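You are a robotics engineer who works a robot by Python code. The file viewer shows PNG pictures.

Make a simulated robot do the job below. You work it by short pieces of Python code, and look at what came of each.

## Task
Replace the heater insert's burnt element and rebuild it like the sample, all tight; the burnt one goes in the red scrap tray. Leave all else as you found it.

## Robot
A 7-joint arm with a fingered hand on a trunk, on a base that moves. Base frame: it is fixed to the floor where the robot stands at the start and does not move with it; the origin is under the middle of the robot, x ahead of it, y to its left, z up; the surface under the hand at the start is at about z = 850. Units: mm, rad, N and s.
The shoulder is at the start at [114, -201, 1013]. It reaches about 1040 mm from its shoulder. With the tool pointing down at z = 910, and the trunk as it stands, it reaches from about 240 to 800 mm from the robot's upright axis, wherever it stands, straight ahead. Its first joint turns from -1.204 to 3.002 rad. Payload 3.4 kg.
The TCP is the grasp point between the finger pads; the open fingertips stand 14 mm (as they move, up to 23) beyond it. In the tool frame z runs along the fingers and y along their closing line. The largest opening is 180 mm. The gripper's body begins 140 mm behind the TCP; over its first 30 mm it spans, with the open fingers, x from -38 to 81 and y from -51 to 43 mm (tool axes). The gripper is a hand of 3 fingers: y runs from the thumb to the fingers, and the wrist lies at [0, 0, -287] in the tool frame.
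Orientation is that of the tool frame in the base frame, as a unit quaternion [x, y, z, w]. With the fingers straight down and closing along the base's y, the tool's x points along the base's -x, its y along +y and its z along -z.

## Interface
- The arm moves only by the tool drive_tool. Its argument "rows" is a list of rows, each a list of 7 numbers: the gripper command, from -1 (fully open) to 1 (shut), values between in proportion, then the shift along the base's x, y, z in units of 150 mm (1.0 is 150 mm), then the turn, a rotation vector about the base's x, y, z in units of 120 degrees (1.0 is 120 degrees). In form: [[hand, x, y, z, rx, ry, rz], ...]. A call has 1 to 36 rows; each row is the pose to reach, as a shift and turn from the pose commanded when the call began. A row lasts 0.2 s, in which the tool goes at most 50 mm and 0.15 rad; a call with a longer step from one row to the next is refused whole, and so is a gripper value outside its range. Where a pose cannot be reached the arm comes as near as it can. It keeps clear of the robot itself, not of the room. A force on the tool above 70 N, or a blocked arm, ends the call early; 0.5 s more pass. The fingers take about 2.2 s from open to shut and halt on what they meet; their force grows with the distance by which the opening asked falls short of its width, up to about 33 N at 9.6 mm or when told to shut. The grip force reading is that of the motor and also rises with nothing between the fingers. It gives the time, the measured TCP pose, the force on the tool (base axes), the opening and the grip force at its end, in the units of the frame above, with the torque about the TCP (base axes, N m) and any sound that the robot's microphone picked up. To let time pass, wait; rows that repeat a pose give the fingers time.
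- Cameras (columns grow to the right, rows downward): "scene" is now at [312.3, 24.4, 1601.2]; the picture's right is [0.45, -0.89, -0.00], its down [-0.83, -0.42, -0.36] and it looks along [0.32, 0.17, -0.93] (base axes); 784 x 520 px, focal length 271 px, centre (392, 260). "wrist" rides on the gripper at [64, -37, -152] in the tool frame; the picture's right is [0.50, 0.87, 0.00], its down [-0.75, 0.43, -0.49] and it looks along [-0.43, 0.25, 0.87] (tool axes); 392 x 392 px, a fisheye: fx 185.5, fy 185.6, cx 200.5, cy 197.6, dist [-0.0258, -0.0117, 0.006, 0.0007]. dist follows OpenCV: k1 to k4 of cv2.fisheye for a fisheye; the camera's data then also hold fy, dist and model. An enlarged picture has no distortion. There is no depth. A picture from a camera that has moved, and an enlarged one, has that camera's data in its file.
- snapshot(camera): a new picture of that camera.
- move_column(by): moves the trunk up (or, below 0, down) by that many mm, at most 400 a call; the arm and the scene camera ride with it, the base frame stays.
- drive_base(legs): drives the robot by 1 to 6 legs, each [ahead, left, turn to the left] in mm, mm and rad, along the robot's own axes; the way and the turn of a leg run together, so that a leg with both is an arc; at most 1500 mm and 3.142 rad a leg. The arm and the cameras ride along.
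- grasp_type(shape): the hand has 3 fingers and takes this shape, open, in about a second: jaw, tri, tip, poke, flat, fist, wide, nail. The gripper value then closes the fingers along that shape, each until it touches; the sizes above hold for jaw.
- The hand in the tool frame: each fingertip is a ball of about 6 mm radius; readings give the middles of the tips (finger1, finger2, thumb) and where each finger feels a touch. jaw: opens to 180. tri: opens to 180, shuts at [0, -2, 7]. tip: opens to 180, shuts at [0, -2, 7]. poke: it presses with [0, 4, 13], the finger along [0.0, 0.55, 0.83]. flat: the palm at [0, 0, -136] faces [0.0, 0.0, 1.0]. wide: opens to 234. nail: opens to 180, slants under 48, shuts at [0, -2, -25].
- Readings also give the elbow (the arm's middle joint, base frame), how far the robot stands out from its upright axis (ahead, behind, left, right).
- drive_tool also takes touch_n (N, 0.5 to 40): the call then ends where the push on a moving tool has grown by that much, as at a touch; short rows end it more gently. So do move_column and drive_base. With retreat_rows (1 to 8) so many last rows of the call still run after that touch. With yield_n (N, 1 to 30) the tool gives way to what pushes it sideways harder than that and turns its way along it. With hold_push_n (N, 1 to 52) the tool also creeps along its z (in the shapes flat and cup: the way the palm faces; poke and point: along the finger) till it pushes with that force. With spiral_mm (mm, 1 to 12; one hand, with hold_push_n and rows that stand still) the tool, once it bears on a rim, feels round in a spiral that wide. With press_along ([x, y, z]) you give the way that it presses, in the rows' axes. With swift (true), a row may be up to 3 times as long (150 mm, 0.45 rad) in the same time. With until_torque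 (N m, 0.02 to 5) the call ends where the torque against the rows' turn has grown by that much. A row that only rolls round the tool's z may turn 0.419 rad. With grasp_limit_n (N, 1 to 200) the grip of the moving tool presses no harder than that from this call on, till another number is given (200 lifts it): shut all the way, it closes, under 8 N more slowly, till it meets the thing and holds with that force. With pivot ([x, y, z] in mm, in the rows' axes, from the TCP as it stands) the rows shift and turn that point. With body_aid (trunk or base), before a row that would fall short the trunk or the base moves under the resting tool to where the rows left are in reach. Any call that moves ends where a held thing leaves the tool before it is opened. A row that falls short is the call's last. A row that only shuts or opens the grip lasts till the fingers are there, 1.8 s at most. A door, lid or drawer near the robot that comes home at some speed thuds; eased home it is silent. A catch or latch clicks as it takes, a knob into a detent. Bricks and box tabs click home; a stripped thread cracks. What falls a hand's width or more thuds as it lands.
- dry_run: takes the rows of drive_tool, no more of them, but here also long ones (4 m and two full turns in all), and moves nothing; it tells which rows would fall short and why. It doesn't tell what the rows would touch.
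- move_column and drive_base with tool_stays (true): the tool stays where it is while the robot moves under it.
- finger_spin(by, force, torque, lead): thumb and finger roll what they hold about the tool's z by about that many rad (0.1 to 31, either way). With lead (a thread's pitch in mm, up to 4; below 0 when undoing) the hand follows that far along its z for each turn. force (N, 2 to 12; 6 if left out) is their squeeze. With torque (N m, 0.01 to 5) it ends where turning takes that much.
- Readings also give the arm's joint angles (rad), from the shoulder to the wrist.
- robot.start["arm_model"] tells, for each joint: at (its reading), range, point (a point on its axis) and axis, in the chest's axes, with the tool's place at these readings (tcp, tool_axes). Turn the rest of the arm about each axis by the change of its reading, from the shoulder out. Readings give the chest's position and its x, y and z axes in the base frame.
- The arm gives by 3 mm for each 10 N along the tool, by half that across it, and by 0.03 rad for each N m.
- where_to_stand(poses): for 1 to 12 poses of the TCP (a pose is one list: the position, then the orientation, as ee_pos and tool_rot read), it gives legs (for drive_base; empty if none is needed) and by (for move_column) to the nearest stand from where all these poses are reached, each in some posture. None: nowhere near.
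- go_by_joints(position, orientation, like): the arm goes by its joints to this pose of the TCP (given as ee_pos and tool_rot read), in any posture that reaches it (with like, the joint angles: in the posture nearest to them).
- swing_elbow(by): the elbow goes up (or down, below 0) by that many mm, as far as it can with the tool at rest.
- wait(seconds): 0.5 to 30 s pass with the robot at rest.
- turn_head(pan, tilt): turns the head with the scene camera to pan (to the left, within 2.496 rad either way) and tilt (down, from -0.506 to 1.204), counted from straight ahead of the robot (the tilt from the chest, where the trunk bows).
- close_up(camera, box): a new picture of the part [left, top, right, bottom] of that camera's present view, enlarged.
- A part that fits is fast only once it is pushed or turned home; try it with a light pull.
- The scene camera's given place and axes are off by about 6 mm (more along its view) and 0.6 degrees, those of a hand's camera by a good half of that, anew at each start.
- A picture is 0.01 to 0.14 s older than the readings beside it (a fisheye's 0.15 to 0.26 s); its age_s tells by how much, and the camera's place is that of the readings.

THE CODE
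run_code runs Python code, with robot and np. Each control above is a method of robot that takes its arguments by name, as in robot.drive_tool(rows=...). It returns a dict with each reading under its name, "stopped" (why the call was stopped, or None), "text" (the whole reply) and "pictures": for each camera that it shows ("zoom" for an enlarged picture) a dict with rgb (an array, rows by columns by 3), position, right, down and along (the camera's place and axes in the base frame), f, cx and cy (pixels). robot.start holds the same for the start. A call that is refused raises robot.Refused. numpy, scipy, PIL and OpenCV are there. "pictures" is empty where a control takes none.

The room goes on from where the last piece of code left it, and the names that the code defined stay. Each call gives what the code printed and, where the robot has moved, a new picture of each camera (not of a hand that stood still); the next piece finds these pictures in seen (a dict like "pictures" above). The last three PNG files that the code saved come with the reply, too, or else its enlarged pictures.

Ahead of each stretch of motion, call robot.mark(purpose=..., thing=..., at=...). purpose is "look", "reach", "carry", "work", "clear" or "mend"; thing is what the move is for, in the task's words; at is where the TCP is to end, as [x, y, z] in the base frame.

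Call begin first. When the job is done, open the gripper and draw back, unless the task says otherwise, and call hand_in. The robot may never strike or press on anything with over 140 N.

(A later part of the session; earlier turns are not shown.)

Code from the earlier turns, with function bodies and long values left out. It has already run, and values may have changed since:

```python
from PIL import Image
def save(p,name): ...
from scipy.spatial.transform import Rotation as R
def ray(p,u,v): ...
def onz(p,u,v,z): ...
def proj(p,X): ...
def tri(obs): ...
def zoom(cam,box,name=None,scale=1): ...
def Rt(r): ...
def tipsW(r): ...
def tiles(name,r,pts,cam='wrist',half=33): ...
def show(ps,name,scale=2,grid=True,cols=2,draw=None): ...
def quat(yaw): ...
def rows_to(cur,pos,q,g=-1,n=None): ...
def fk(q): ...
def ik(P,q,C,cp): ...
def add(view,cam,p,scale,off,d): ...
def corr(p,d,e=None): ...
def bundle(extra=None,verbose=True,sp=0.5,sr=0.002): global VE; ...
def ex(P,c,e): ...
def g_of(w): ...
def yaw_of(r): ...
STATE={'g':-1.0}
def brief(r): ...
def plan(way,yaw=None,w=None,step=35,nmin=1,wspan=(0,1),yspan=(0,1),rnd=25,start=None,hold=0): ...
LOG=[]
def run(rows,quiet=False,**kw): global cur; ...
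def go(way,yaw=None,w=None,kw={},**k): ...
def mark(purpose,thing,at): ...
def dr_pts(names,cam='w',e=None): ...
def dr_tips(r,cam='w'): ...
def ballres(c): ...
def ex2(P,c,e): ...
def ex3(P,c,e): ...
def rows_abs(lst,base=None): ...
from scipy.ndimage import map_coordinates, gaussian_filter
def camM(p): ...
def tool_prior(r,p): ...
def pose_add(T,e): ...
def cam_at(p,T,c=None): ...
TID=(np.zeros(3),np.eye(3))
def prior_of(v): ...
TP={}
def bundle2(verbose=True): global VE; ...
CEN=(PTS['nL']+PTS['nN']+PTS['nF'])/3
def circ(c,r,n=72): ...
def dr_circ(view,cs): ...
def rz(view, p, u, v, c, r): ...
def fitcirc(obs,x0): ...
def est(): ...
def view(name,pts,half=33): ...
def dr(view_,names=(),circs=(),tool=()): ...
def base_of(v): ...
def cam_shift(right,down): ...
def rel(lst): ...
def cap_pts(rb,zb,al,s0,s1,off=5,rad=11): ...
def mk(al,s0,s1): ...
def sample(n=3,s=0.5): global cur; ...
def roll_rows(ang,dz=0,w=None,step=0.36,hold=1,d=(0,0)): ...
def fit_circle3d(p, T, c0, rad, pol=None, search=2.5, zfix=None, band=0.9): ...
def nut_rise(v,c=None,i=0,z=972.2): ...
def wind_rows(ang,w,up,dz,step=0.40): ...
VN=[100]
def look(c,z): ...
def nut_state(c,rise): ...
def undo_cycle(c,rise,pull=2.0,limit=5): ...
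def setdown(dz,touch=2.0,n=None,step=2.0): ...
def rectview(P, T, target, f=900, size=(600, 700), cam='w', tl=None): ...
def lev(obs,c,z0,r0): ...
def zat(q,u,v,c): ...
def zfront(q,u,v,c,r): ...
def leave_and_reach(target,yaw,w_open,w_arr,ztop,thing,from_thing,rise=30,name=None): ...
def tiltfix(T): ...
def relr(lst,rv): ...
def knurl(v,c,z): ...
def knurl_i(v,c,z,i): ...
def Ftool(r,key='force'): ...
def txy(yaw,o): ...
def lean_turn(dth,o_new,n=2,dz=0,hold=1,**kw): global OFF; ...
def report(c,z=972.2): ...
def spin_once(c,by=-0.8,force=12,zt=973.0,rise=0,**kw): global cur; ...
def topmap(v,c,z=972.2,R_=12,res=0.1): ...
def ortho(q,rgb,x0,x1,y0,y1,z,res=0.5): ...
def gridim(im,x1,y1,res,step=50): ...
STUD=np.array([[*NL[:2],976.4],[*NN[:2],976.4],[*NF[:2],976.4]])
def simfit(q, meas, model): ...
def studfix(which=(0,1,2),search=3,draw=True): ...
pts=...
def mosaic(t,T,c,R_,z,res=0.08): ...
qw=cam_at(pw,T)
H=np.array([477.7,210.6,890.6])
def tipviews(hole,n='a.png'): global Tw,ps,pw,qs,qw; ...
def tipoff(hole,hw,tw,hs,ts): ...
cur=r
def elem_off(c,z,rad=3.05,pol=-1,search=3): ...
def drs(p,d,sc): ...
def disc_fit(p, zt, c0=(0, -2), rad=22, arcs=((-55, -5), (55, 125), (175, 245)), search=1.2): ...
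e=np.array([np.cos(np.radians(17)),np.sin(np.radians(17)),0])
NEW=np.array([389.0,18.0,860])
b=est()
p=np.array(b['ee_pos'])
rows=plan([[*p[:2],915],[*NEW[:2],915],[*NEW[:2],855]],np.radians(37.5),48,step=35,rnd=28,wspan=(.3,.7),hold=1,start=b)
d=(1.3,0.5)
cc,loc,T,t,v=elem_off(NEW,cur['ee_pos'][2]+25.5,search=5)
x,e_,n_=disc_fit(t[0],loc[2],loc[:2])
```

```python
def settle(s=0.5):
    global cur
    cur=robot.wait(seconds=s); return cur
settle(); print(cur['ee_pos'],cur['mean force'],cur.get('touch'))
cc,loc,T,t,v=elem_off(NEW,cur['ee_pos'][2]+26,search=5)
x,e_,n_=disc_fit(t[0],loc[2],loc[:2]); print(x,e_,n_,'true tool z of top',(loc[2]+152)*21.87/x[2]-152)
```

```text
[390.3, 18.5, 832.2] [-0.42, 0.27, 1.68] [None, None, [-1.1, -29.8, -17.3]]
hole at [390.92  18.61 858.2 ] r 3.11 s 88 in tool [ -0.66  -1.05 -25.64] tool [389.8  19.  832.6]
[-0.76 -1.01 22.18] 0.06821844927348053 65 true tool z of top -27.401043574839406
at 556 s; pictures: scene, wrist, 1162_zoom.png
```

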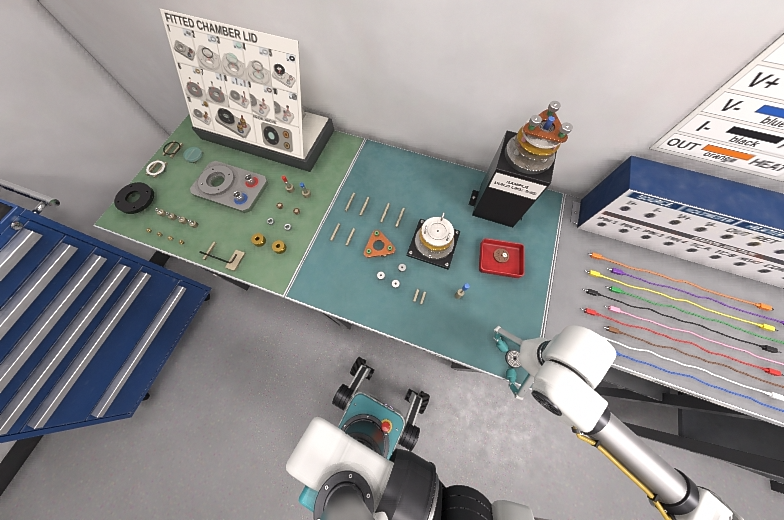

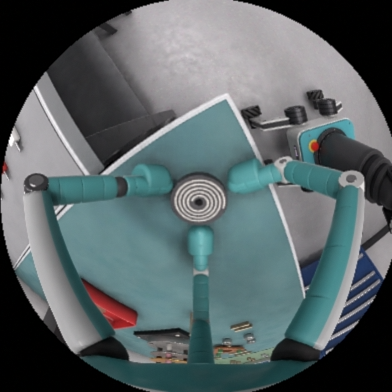

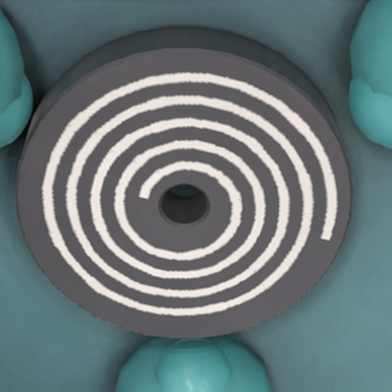

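```python
d=(-0.2,0.3,5.2)
run(rel([(46,(0,0,3)),(43,d),(43,d),(28,d),(28,d),(28,d)]),grasp_limit_n=5)
cc,loc,T,t,v=elem_off(NEW,cur['ee_pos'][2]+22,search=4)
x,e_,n_=disc_fit(t[0],loc[2],loc[:2]); print(x,e_,n_,'true tool z of top',(loc[2]+152)*21.87/x[2]-152)
show(t,'a.png',scale=1.5,draw=dr(v,[cc],[(cc,3.05),(cc,22)]))
```

```text
t 557.8 pos [389.6, 19.5, 837.7] yaw 37.3 tilt [-0.6 -4.4] F [-0.1, 0.3, 0.8] T [-0.03, -0.03, 0.0] w 36.3 gf 4.8 stop None
    mean force: [-0.39, 0.19, 1.05]
    fingertips: [[21.2, 11.9, -24.8], [-21.1, 12.9, -24.9], [0.6, -22.8, -25.9]]
    touch: [[17.9, 9.8, -20.4], [-20.1, 6.7, -19.7], [-1.5, -22.0, -19.9]]
    joints allow a turn about the tool's z of: [4.014, -1.92]
hole at [391.02  18.19 859.7 ] r 3.11 s 88 in tool [ -0.43  -2.17 -21.75] tool [389.4  19.6 837.9]
[-0.55 -2.24 21.86] 0.07589360295283853 65 true tool z of top -21.67982336770291
at 558 s; pictures: scene, wrist, a.png
```

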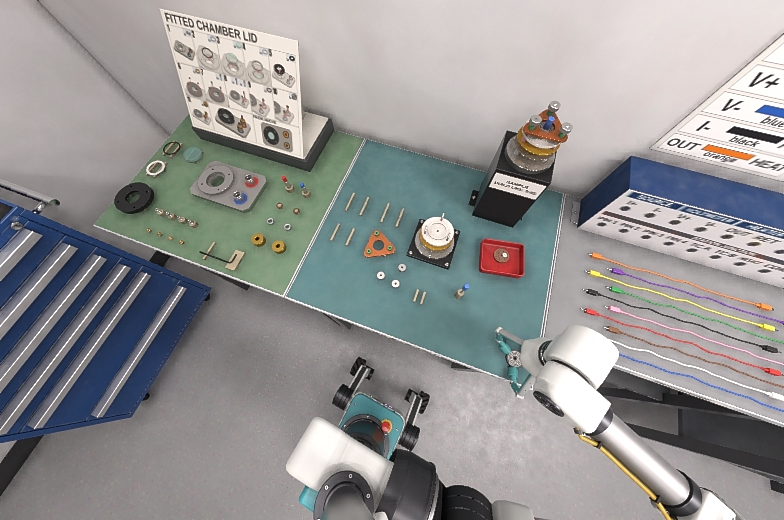

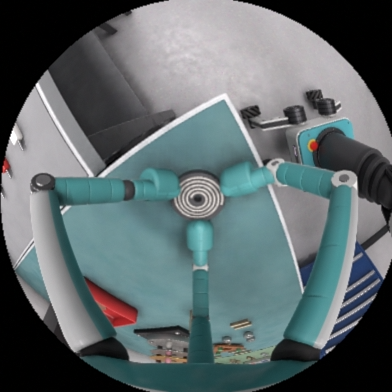

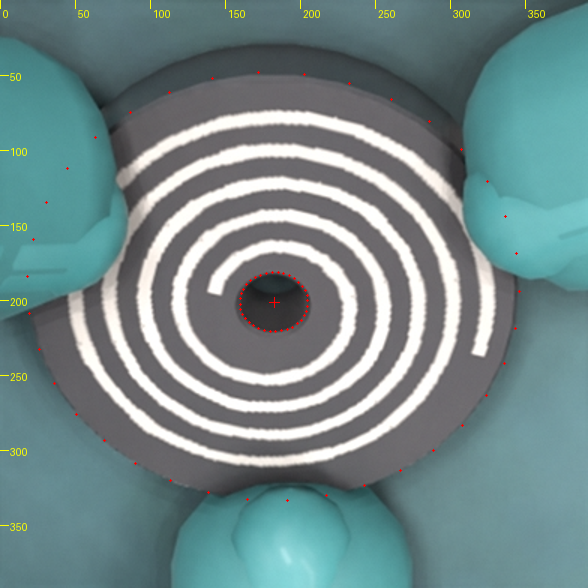

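```python
mark('carry','new element',[*CEN[:2],923])
run(rel([(None,(0,0,z)) for z in (0.8,2.5,6,11,15,15)]),quiet=True)
cc,loc,T,t,v=elem_off(NEW,cur['ee_pos'][2]+21.7,search=4)
x,e_,n_=disc_fit(t[0],loc[2],loc[:2]); zt=(loc[2]+152)*21.87/x[2]-152; print(x,e_,n_,'top',zt,cur['touch'],cur['gripper_force'])
if abs(zt+21.7)<1.2 and e_<0.15 and all(k is not None for k in cur['touch']):
    b=est(); p=np.array(b['ee_pos']); tg=np.array(CEN[:2])-(T[1]@np.array([-0.4,-2.2,0]))[:2]
    rows=plan([[p[0]+15,p[1]+20,995],[*tg,1000],[*tg,940]],np.radians(37.5),None,step=32,rnd=28,hold=3,start=b); print(len(rows)); run(rows)
    S=studfix()
    cc,loc,T,t,v=elem_off(CEN,cur['ee_pos'][2]+21.7,search=4)
    x,e_,n_=disc_fit(t[0],loc[2],loc[:2]); zt=(loc[2]+152)*21.87/x[2]-152; print(x,e_,n_,'top',zt)
    t=view(v+'b',pts); TP[v+'b']=(S['pos'],TP[v+'b'][1]); im,er,ed=mosaic(t,TP[v+'b'],CEN,45,941,res=0.1); Image.fromarray(im).save('a.png')
else: show(t,'a.png',scale=1.5)
```

```text
hole at [391.36  18.03 874.2 ] r 3.16 s 69 in tool [ -0.69  -2.31 -21.24] tool [389.4  19.4 853. ]
[-0.74 -2.16 22.05] 0.09402398789547206 65 top -22.310135842077557 [[17.8, 8.8, -19.9], [-20.1, 6.9, -20.2], [-3.2, -22.3, -19.0]] 5.7
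26
t 564.6 pos [591.6, 338.9, 941.5] yaw 37.8 tilt [0. 0.] F [-0.4, 0.2, 0.0] T [-0.02, 0.0, 0.0] w 35.4 gf 5.5 stop None
    mean force: [-0.1, 0.02, -0.39]
    fingertips: [[21.8, 11.2, -24.3], [-21.1, 12.9, -24.9], [0.6, -22.8, -25.9]]
    touch: [[17.9, 9.3, -19.6], [-19.5, 7.1, -18.9], [-3.9, -22.9, -19.2]]
    joints allow a turn about the tool's z of: [4.363, -2.094]
   stud 0 [0.97 1.17] r 1.57 s 90
   stud 1 [1.02 0.65] r 1.54 s 83
   stud 2 [-1.07 -1.8 ] r 1.60 s 79
  tool at [591.23 337.84 943.01] rel CEN [-2.12  1.09] dyaw 1.31 res 1.26 prior [592.  339.  941.1]
hole at [593.84 336.68 963.2 ] r 3.01 s 75 in tool [ -0.07  -2.93 -22.06] tool [592.  339.  941.1]
[-0.16 -2.89 21.76] 0.03167602967746319 65 top -21.422526937172393
at 565 s; pictures: scene, wrist, a.png
```

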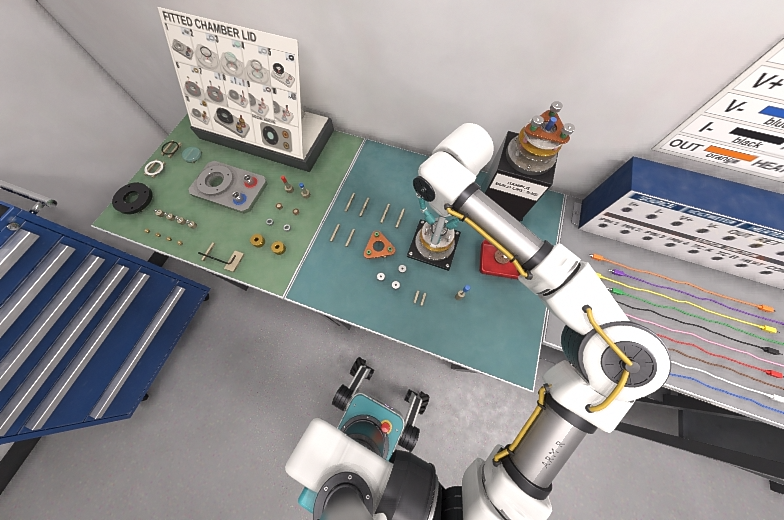

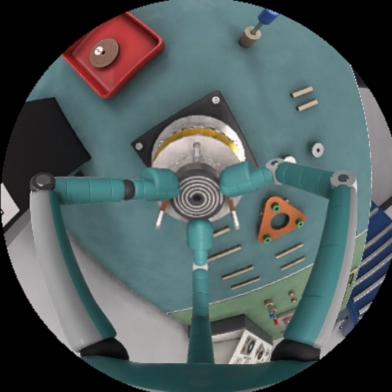

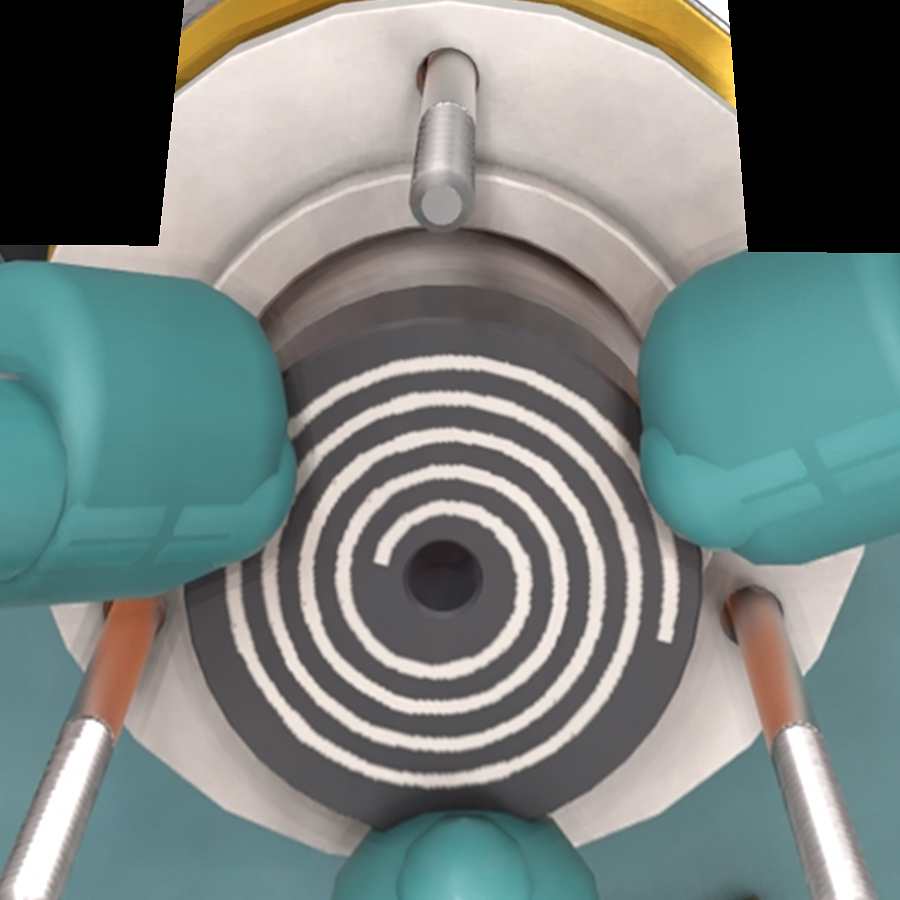

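```python
from scipy.optimize import minimize
def studfix2(which=(0,1,2),search=3.0,verbose=True):
    VN[0]+=1; v='w%d'%VN[0]; t=view(v,[STUD[i] for i in which]); T=TP[v]
    a=np.linspace(0,2*np.pi,40,endpoint=False); U=np.stack([np.cos(a),np.sin(a),0*a],1)
    G=[gaussian_filter(p['rgb'].astype(float).mean(2),0.8) for p in t]; Q=[cam_at(p,T) for p in t]
    def sc1(k,c):
        u0=proj(Q[k],c+1.3*U)-.5; u1=proj(Q[k],c+1.7*U)-.5; u2=proj(Q[k],c+0.7*U)-.5
        f=lambda u: map_coordinates(G[k],[u[:,1],u[:,0]],order=1,mode='nearest')
        i0,i1,i2=f(u0),f(u1),f(u2); return np.minimum(np.abs(i0-i1),30).mean()-1.0*np.std(i2)
    def score(x):
        Rz=R.from_euler('z',-x[3]/100).as_matrix(); c0=STUD.mean(0)
        return sum(sc1(k,(STUD[i]-c0)@Rz.T+c0-x[:3]) for k,i in enumerate(which))
    cand=[(score(np.array([dx,dy,dz,0])),dx,dy,dz) for dz in (-2,0,2) for dx in np.arange(-search,search+.1,.4) for dy in np.arange(-search,search+.1,.4)]
    x0=np.array([*max(cand)[1:],0.])
    o=minimize(lambda x:-score(x),x0,method='Nelder-Mead',options=dict(initial_simplex=x0+np.vstack([np.zeros(4),np.diag([.2,.2,.8,.4])]),xatol=.01,fatol=.01))
    pos=T[0]+o.x[:3]
    if verbose: print('  tool at',pos.round(2),'rel CEN',(pos[:2]-CEN[:2]).round(2),'dyaw %.2f'%np.degrees(o.x[3]/100),'score %.0f'%-o.fun,'prior',T[0].round(1))
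    return dict(v=v,pos=pos,dyaw=o.x[3]/100,T=T,t=t)
S=studfix2()
POCK=np.array([593.6,336.5]); EL=np.array([-0.4,-2.6,-21.6])
w=S['pos']+S['T'][1]@EL; d=POCK-w[:2]; dz=930.3-(S['pos'][2]+S['T'][0][2])/2; print(w,d,dz)
run(rel([(None,(*d,dz*f)) for f in (.3,.7,1,1,1,1)]),quiet=True)
S=studfix2(); v=S['v']
t=view(v+'b',pts+[np.array([*CEN[:2],952])]); TP[v+'b']=(S['pos'],TP[v+'b'][1]); x,e_,n_=disc_fit(t[-1],-21.6,EL[:2]); print(x,e_,'elem world',S['pos']+S['T'][1]@np.array([*x[:2],-21.6]))
im,er,ed=mosaic(t,TP[v+'b'],CEN,45,941,res=0.1); Image.fromarray(im).save('a.png')
zs=zoom('scene',[424,219,454,243]); show([zs],'b.png',scale=1.2)
```

```text
tool at [591.07 338.51 940.61] rel CEN [-2.28  1.77] dyaw -0.03 score 77 prior [592.  339.  941.1]
[592.97 336.7  962.21] [ 0.63 -0.2 ] -10.57490972999176
  tool at [592.23 339.37 929.78] rel CEN [-1.12  2.63] dyaw -0.03 score 75 prior [592.6 338.9 930.4]
[-0.33 -2.81 21.84] 0.042761632845781605 elem world [594.21 337.35 951.38]
at 566 s; pictures: scene, wrist, a.png, b.png
```

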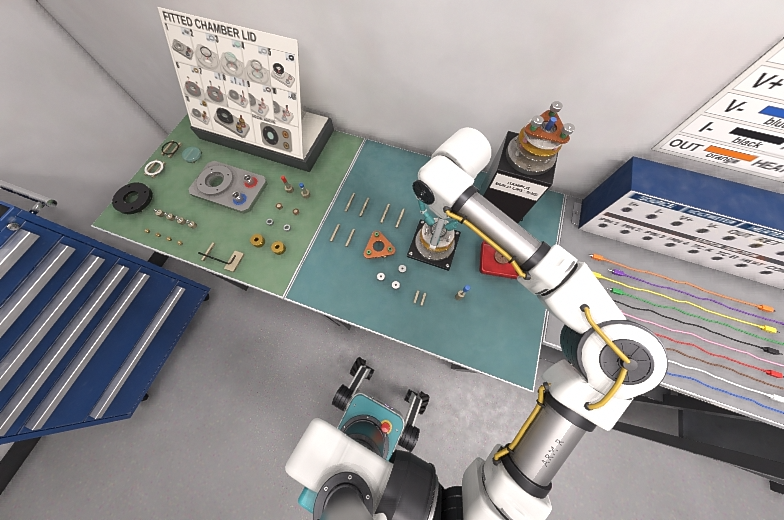

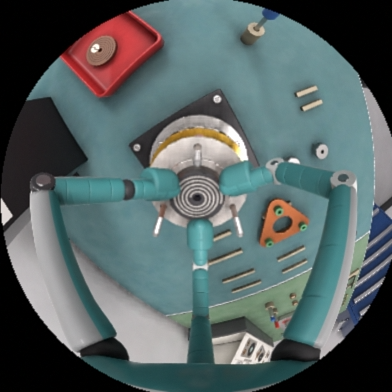

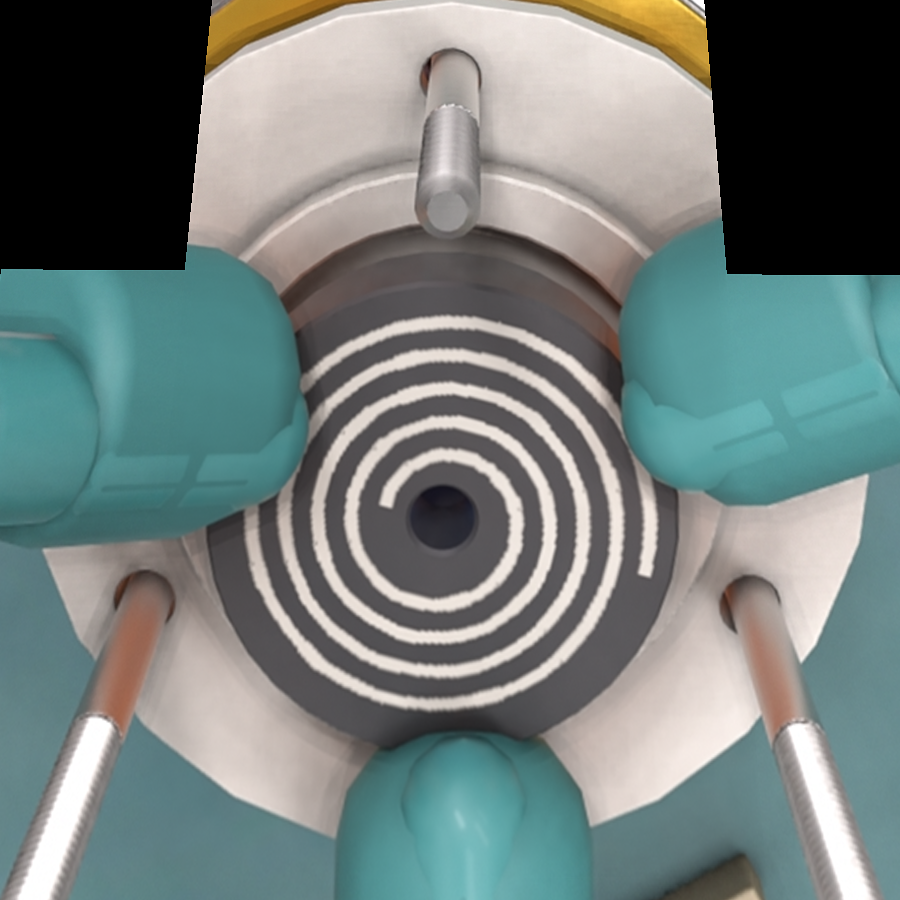

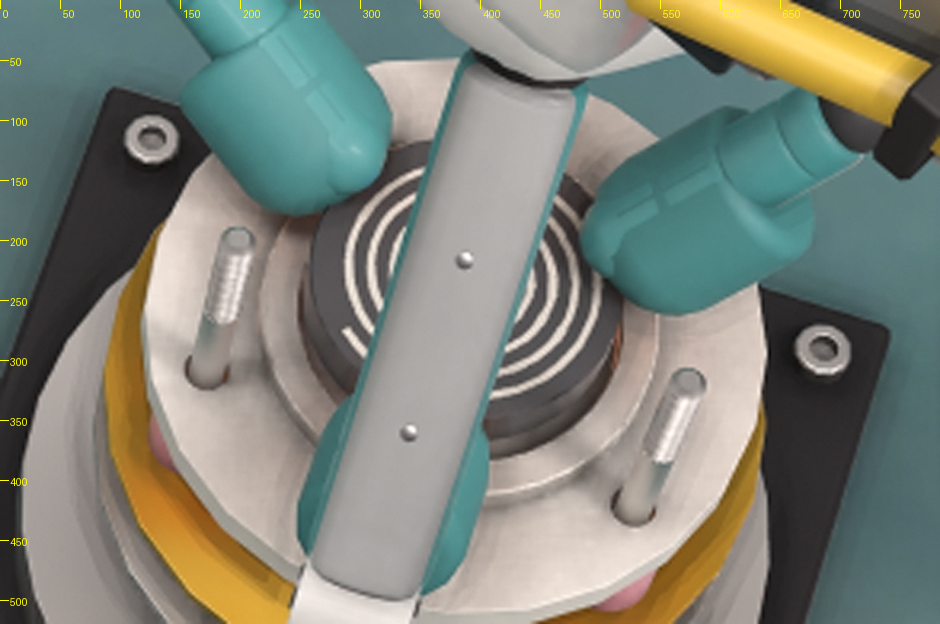

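```python
d=(-0.6,-0.8)
run(rel([(None,(*d,-z)) for z in (0,0.7,1.7,2.7,3.7,4.7,5.7,6.7,7.7,8.7,9.7)]),touch_n=2.5)
settle(); print(cur['ee_pos'],cur['mean force'],cur.get('touch'))
S=studfix2(); v=S['v']
t=view(v+'b',pts+[np.array([*CEN[:2],946])]); TP[v+'b']=(S['pos'],TP[v+'b'][1]); x,e_,n_=disc_fit(t[-1],-21.6,EL[:2]); print(x,e_,'elem world',S['pos']+S['T'][1]@np.array([*x[:2],-21.6]))
im,er,ed=mosaic(t,TP[v+'b'],CEN,45,941,res=0.1); Image.fromarray(im).save('a.png')
zs=zoom('scene',[424,219,454,243]); show([zs],'b.png',scale=1.2)
```

```text
t 568.6 pos [592.5, 336.4, 923.3] yaw 37.8 tilt [-1.9 -0.6] F [-0.2, 0.1, 1.4] T [-0.02, 0.0, -0.02] w 37.2 gf 4.7 stop stopped in row 11: the force on the tool changed by as much as was asked; the commanded pose now lies on the row's line, as far along as the tool got
    fingertips: [[21.8, 11.2, -24.3], [-21.2, 11.7, -25.1], [-0.4, -24.0, -25.8]]
    touch: [[18.0, 9.2, -20.4], [-19.6, 6.7, -19.8], [-2.0, -23.6, -20.5]]
    joints allow a turn about the tool's z of: [4.363, -2.094]
    stopped in row 11: the force on the tool changed by as much as was asked; the commanded pose now lies on the row's line, as far along as the tool got
[592.6, 336.4, 923.4] [0.22, -0.13, 1.02] [[18.3, 9.2, -20.7], [-20.6, 7.1, -20.2], [-3.1, -22.8, -19.5]]
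  tool at [591.59 338.29 923.  ] rel CEN [-1.76  1.54] dyaw -0.00 score 72 prior [592.8 337.6 923.1]
[-0.39 -3.05 22.25] 0.10564217434328071 elem world [593.76 336.09 944.6 ]
at 569 s; pictures: scene, wrist, a.png, b.png
```

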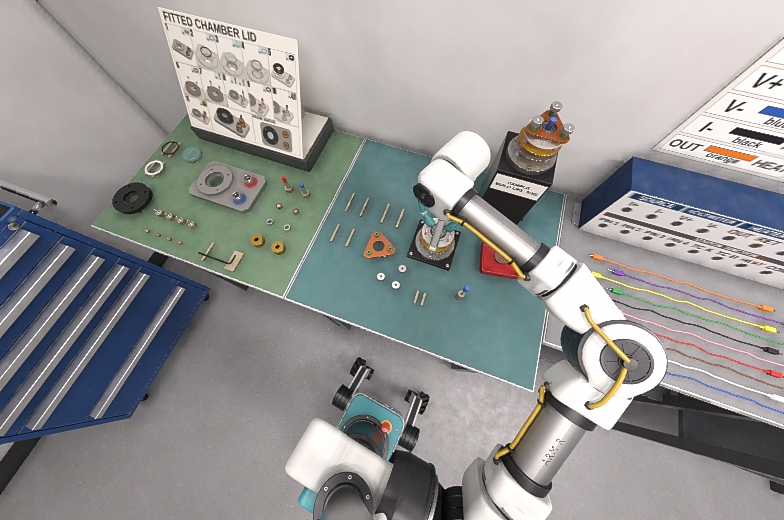

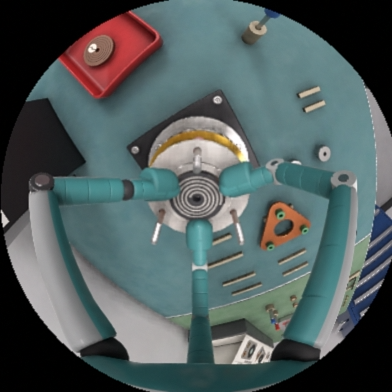

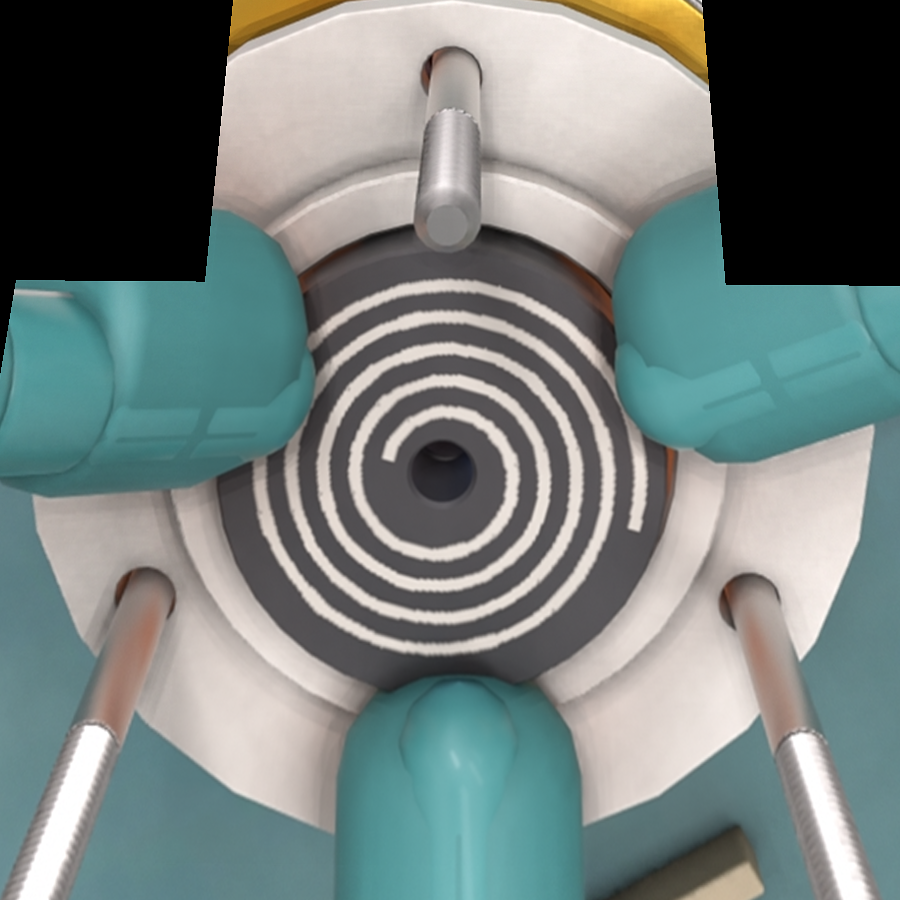

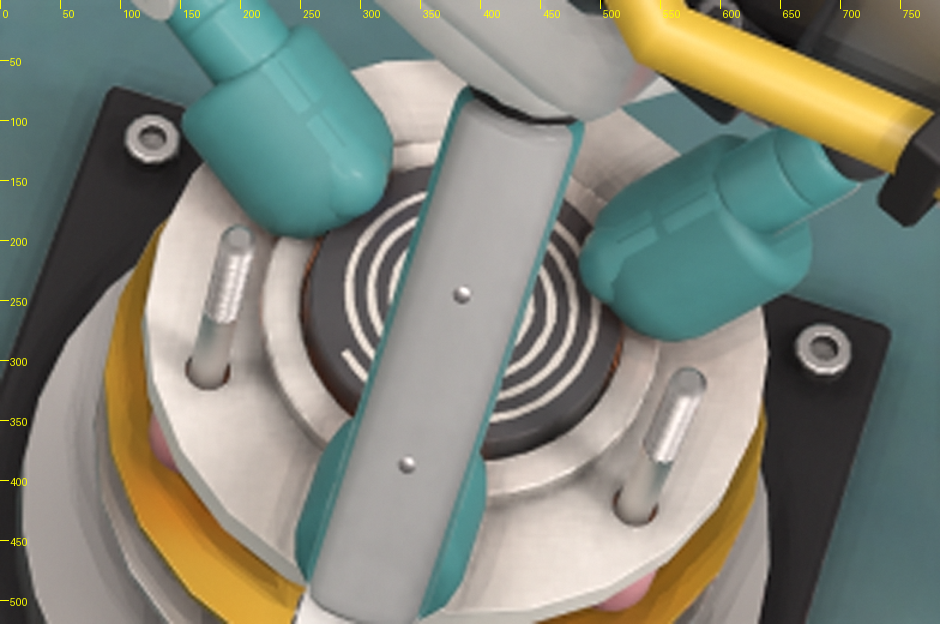

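```python
mark('clear','new element',[*CEN[:2],1000])
d=np.array([-0.3,0.6,0.3])
run(rel([(None,d),(44,d),(46,d+[0,0,8]),(48,d+[0,0,25]),(60,d+[0,0,48]),(100,d+[0,0,68]),(140,d+[0,0,80]),(170,d+[0,0,84])]),quiet=True)
r=robot.grasp_type(shape='tip'); cur=r; LOG.append(r); STATE['g']=-1; brief(r)
S=studfix2(); v=S['v']; t=view(v+'b',pts+[np.array([*CEN[:2],944])]); TP[v+'b']=(S['pos'],TP[v+'b'][1])
im,er,ed=mosaic(t,TP[v+'b'],CEN,50,944.5,res=0.12); Image.fromarray(im).save('a.png')
cc,r_,s_=fit_circle3d(t[-1],TP[v+'b'],[*CEN[:2],944.5],3.05,pol=-1,search=2); print('element hole',cc,r_,s_); EH=cc
z1=zoom('scene',[520,100,580,170]); z2=zoom('scene',[445,272,485,302]); show([z1,z2],'b.png',scale=1.2)
```

```text
t 572.8 pos [593.1, 337.7, 1008.2] yaw 37.8 tilt [0. 0.] F [0.3, 0.7, -0.2] T [-0.01, 0.02, 0.01] w 179.4 gf 0.0 stop None
    fingertips: [[84.1, 48.2, 7.2], [-82.8, 48.8, 7.0], [-0.3, -96.1, 6.4]]
  tool at [ 592.18  337.8  1008.38] rel CEN [-1.17  1.06] dyaw 0.08 score 86 prior [ 593.4  338.  1008.6]
element hole [593.27 336.71 944.5 ] 3.1723197579610702 67.5619777638464
at 573 s; pictures: scene, wrist, a.png, b.png
```

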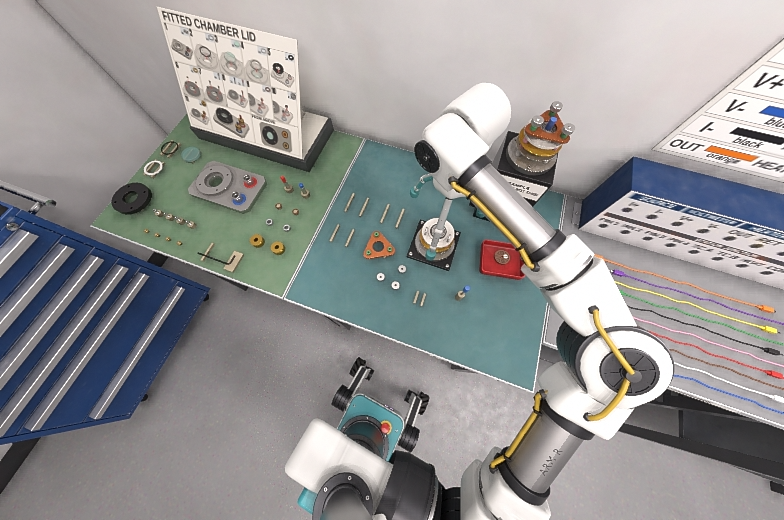

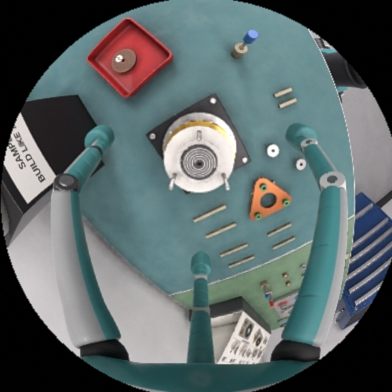

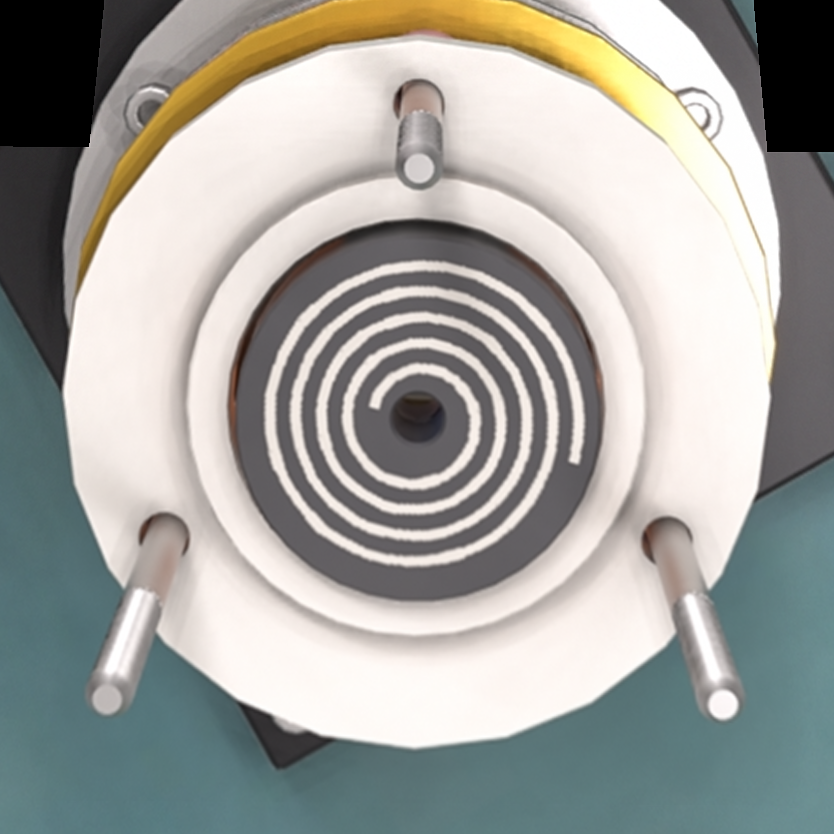

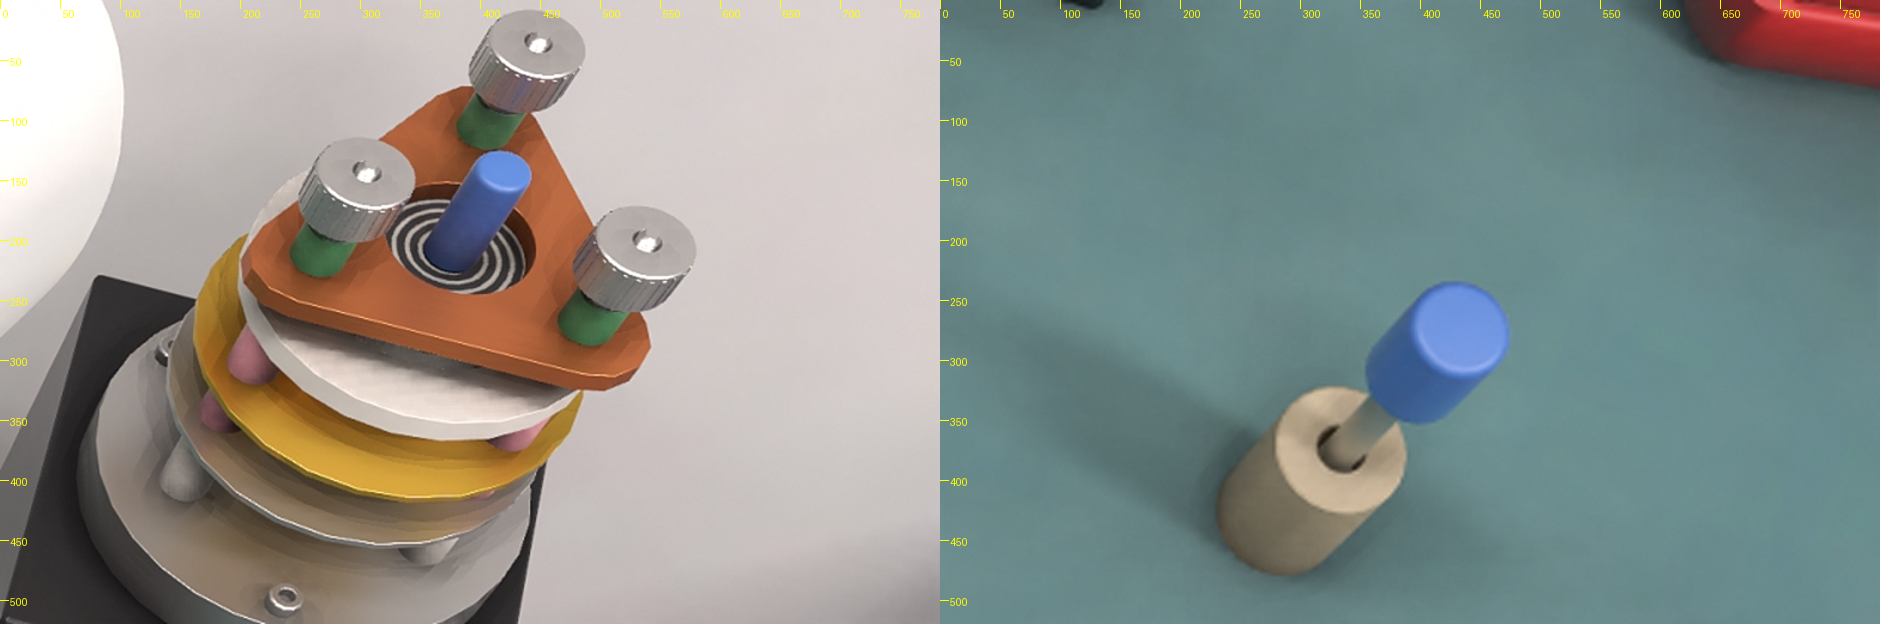

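```python
mark('reach','blue probe',[*H[:2],949])
b=est(); p=np.array(b['ee_pos'])
rows=plan([[*H[:2],1010],[*H[:2],949]],np.radians(30),26,step=22,rnd=35,wspan=(0,.68),hold=3,start=b); print(len(rows)); run(rows)
v,t=look(H,954); T=TP[v]; cc,r_,s_=fit_circle3d(t[0],T,[*H[:2],954],6.1,search=4); print(cc,r_,s_,'rel tool',cc-T[0])
show(t,'a.png',scale=1.5,draw=dr(v,[cc],[(cc,6.1)]))
```

```text
17
t 576.4 pos [476.1, 210.9, 947.6] yaw 29.9 tilt [-7.3  4.2] F [0.3, -0.9, 0.1] T [0.0, 0.02, -0.01] w 26.3 gf 0.0 stop None
    mean force: [-0.04, 0.28, -0.1]
    fingertips: [[16.1, 9.8, 7.0], [-15.5, 10.1, 8.6], [0.1, -19.1, 7.1]]
    joints allow a turn about the tool's z of: [4.014, -2.443]
[478.83 210.79 954.  ] 6.072487372091836 41.69238065374957 rel tool [ 3.37 -0.25  5.94]
at 576 s; pictures: scene, wrist, a.png
```

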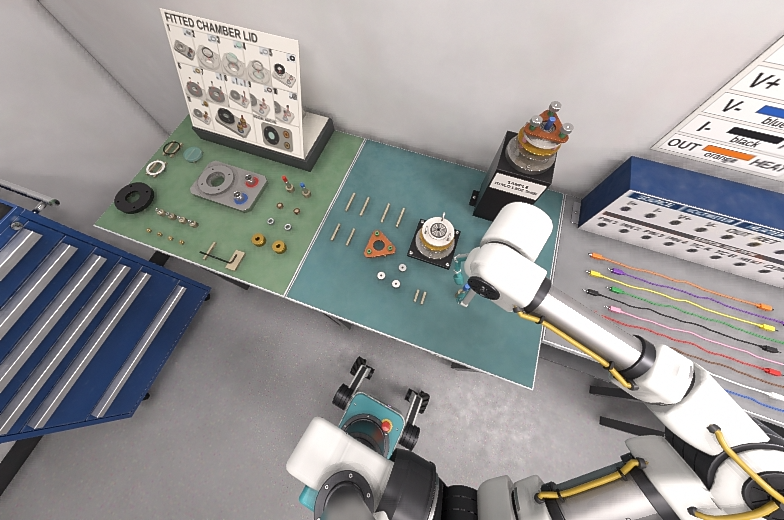

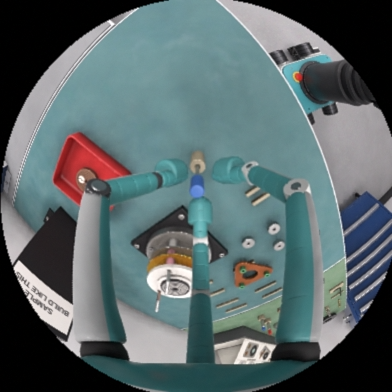

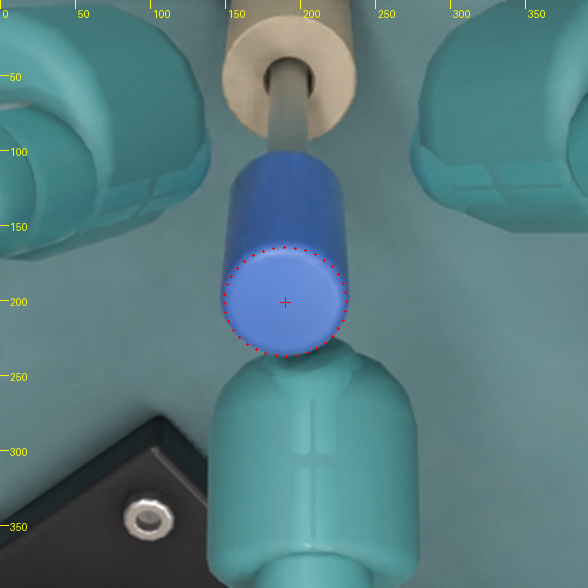

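```python
d=np.array([2.6,-0.1]); rv=tiltfix(T)*0.7
rows=relr([(19,(*d,0)),(19,(*d,0))],rv)
zs_=[0.3,0.9,1.6,2.4,3.2,4.0,5.0,6.5,8.5]
for i,z in enumerate(zs_): rows+=relr([(5,(*d,z))],rv+[0,0,np.radians(19)*(i+1)/len(zs_)])
run(rows,grasp_limit_n=3)
v,t=look(H,960); T=TP[v]
show(t,'a.png',scale=1.5)
```

```text
t 578.9 pos [478.9, 210.8, 956.6] yaw 48.8 tilt [-0.8  1.8] F [-0.2, 0.5, 0.4] T [-0.02, -0.06, 0.0] w 10.7 gf 3.8 stop None
    fingertips: [[10.0, 6.2, 7.2], [-9.6, 6.0, 6.8], [0.1, -11.1, 6.9]]
    touch: [[6.2, 3.8, 6.8], [-5.3, 3.3, 6.5], [0.6, -5.9, 7.4]]
    joints allow a turn about the tool's z of: [4.189, -2.094]
at 579 s; pictures: scene, wrist, a.png
```

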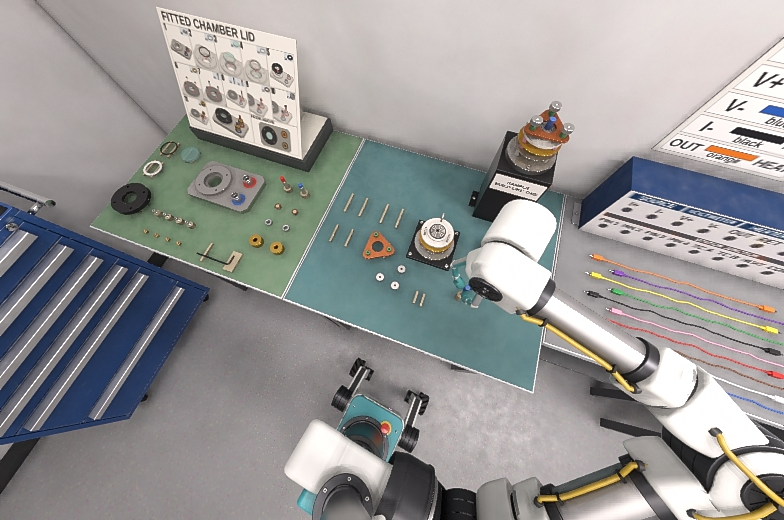

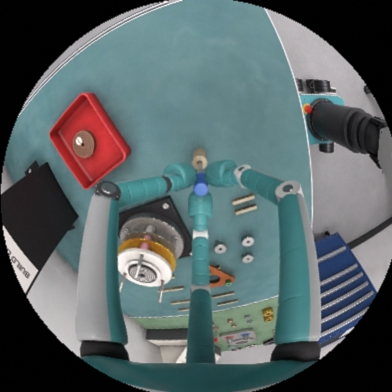

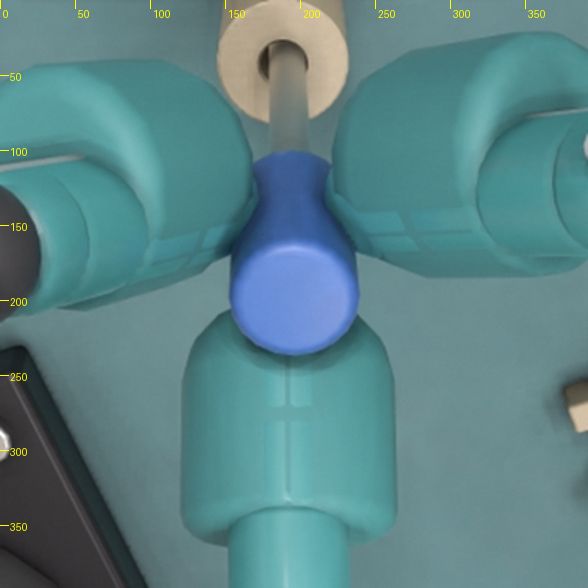

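```python
mark('carry','blue probe',[*CEN[:2],965])
run(rel([(0,(0,0,z)) for z in (3,9,18,30,42,52)]),grasp_limit_n=8,quiet=True); print(cur['force'],cur['gripper_force'],cur['touch'])
b=est(); p=np.array(b['ee_pos']); TIPZ=99.5; EH=np.array([593.3,336.75,944.5])
rows=plan([[p[0]+8,p[1]+10,1086],[*EH[:2],1088],[*EH[:2],EH[2]+TIPZ+11]],np.radians(49),None,step=26,rnd=25,hold=3,start=b); print(len(rows)); print(robot.dry_run(rows=rows)['text'][:60]); run(rows)
ORG=tipviews(EH)
```

```text
[-0.3, -0.2, -0.2] 7.5 [[6.5, 4.6, 6.6], [-4.4, 3.9, 7.0], [-0.8, -4.7, 7.7]]
17
every row is in reach
fingertips at the last pose, as now be
t 584.1 pos [593.0, 335.6, 1055.7] yaw 49.2 tilt [ 0.7 -6.3] F [0.8, 0.1, 0.0] T [0.0, -0.01, -0.04] w 10.3 gf 7.8 stop None
    mean force: [0.26, 0.39, -0.13]
    fingertips: [[9.4, 5.7, 6.9], [-8.7, 6.1, 6.3], [-0.1, -8.9, 7.5]]
    touch: [[6.1, 4.1, 6.6], [-5.6, 4.0, 6.8], [-0.1, -4.3, 7.6]]
    joints allow a turn about the tool's z of: [4.712, -1.745]
red [398. 345.]
yellow [405. 435.]
red [367. 506.]
yellow [457. 306.]
at 584 s; pictures: scene, wrist, a.png
```

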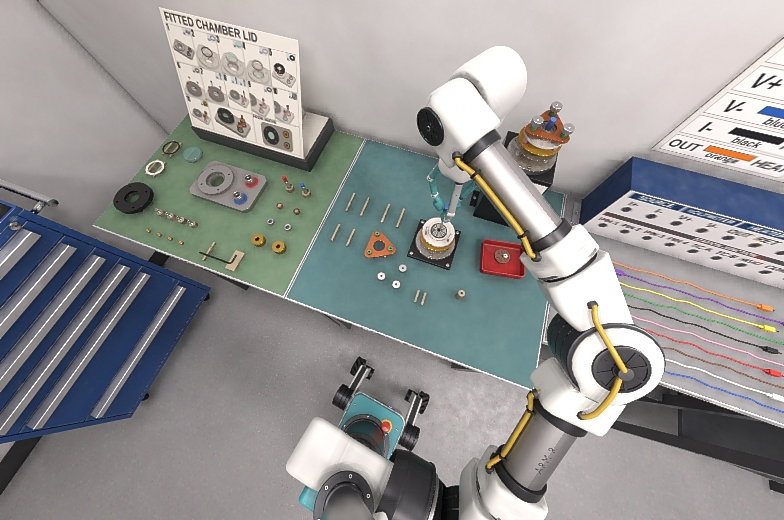

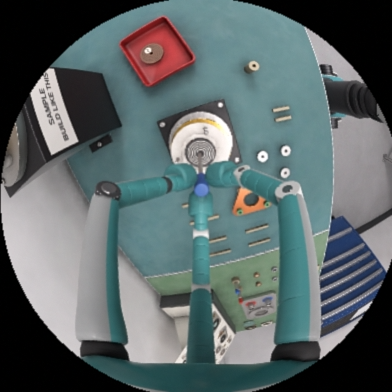

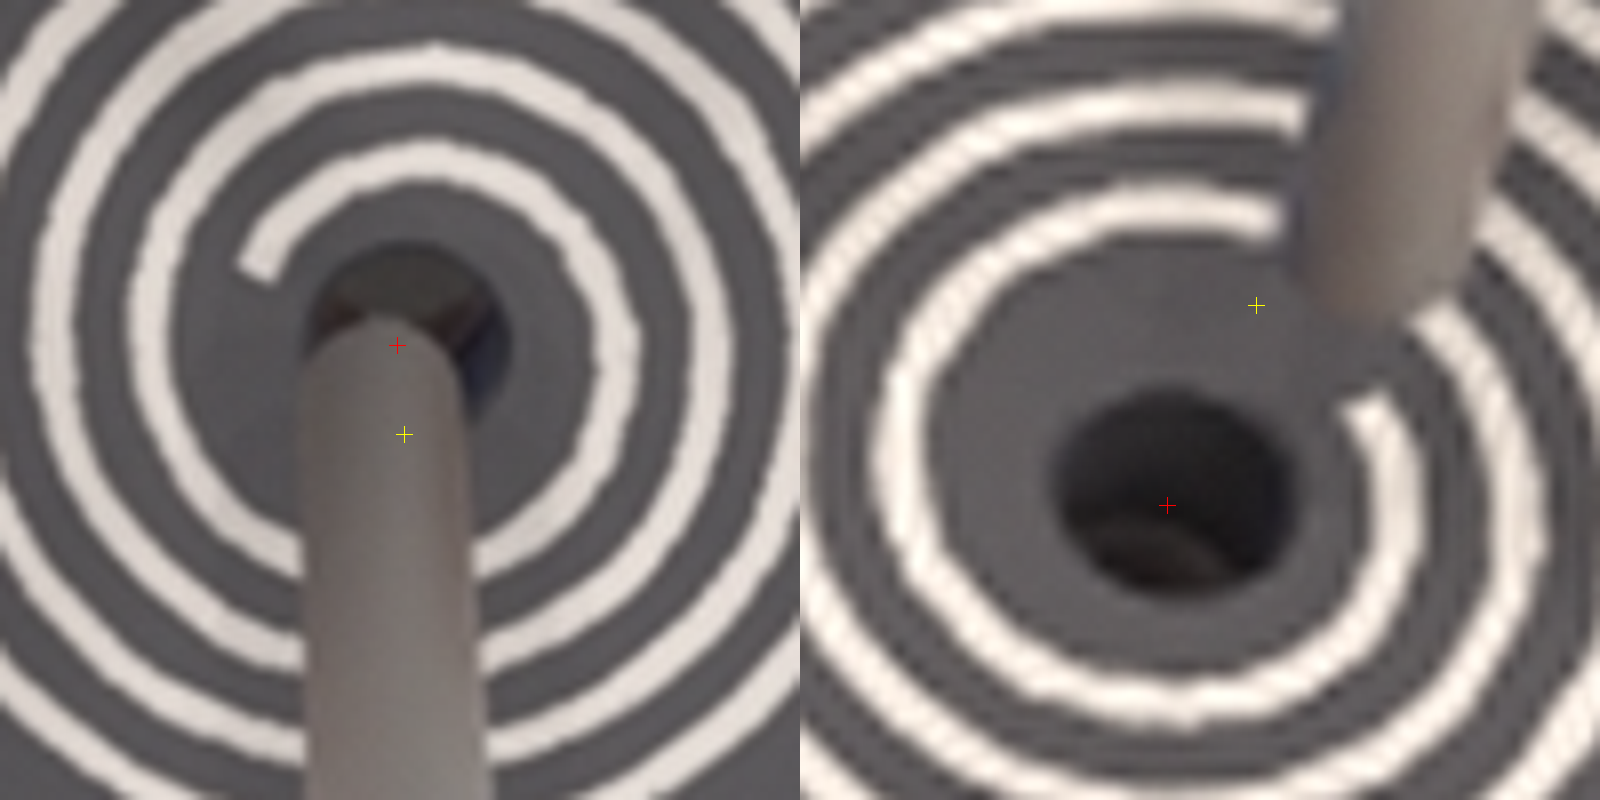

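```python
o=tipoff(EH,(409,341),(381,396),(377,494),(570,245))
dT=EH-onz(qw,*(ORG[0]+np.array([409,341])/8),EH[2]); Tt=Tw[0]+dT
tip_t=Tw[1].T@(EH+o-Tt); print('tip in tool',tip_t)
v,t=look(Tw[0],Tw[0][2]+4); ztop=tip_t[2]-103.7
c,r_,s_=fit_circle3d(t[0],TID,[0,0,ztop],6.1,search=3); print('head top in tool',c,r_,s_)
ax=Tw[1]@(tip_t-c); ax/=np.linalg.norm(ax); print('axis',ax*1000); rv=np.cross(ax,[0,0,-1.]); print('rv mrad',rv*1000)
show(t,'a.png',scale=1.5,draw=dr(v,[],[],[(c,6.1)]))
```

```text
tip - hole [ 0.36 -2.66 15.45] [0.1 0.1]
tip in tool [ 1.63 -1.45 96.33]
head top in tool [ 0.95  0.39 -7.37] 6.133583746460286 47.282438851494774
axis [  10.92  -20.74 -999.73]
rv mrad [20.74 10.92  0.  ]
at 584 s; pictures: a.png
```

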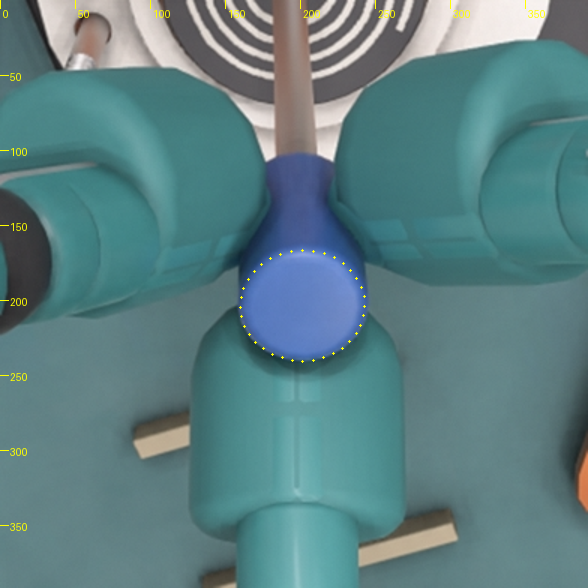

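```python
rv=np.array([0.024,0.011,0]); d=(0.7,0.3)
run(relr([(None,(*d,-3))],rv*.5)+relr([(None,(*d,-8)),(None,(*d,-11.5)),(None,(*d,-11.5)),(None,(*d,-11.5)),(None,(*d,-11.5))],rv))
TIPZ=97; ORG=tipviews(EH)
```

```text
t 585.5 pos [594.3, 337.5, 1044.7] yaw 49.0 tilt [-13.6  20.2] F [0.0, -0.4, -0.2] T [-0.02, 0.01, 0.03] w 10.3 gf 7.9 stop None
    mean force: [-0.27, 0.09, -0.4]
    fingertips: [[9.4, 5.7, 6.9], [-8.7, 6.1, 6.3], [-0.1, -8.9, 7.5]]
    touch: [[6.5, 4.3, 6.7], [-4.6, 3.8, 6.8], [0.4, -4.7, 7.3]]
    joints allow a turn about the tool's z of: [4.712, -1.745]
red [396. 342.]
yellow [437. 466.]
red [361. 507.]
yellow [249. 429.]
at 586 s; pictures: scene, wrist, a.png
```

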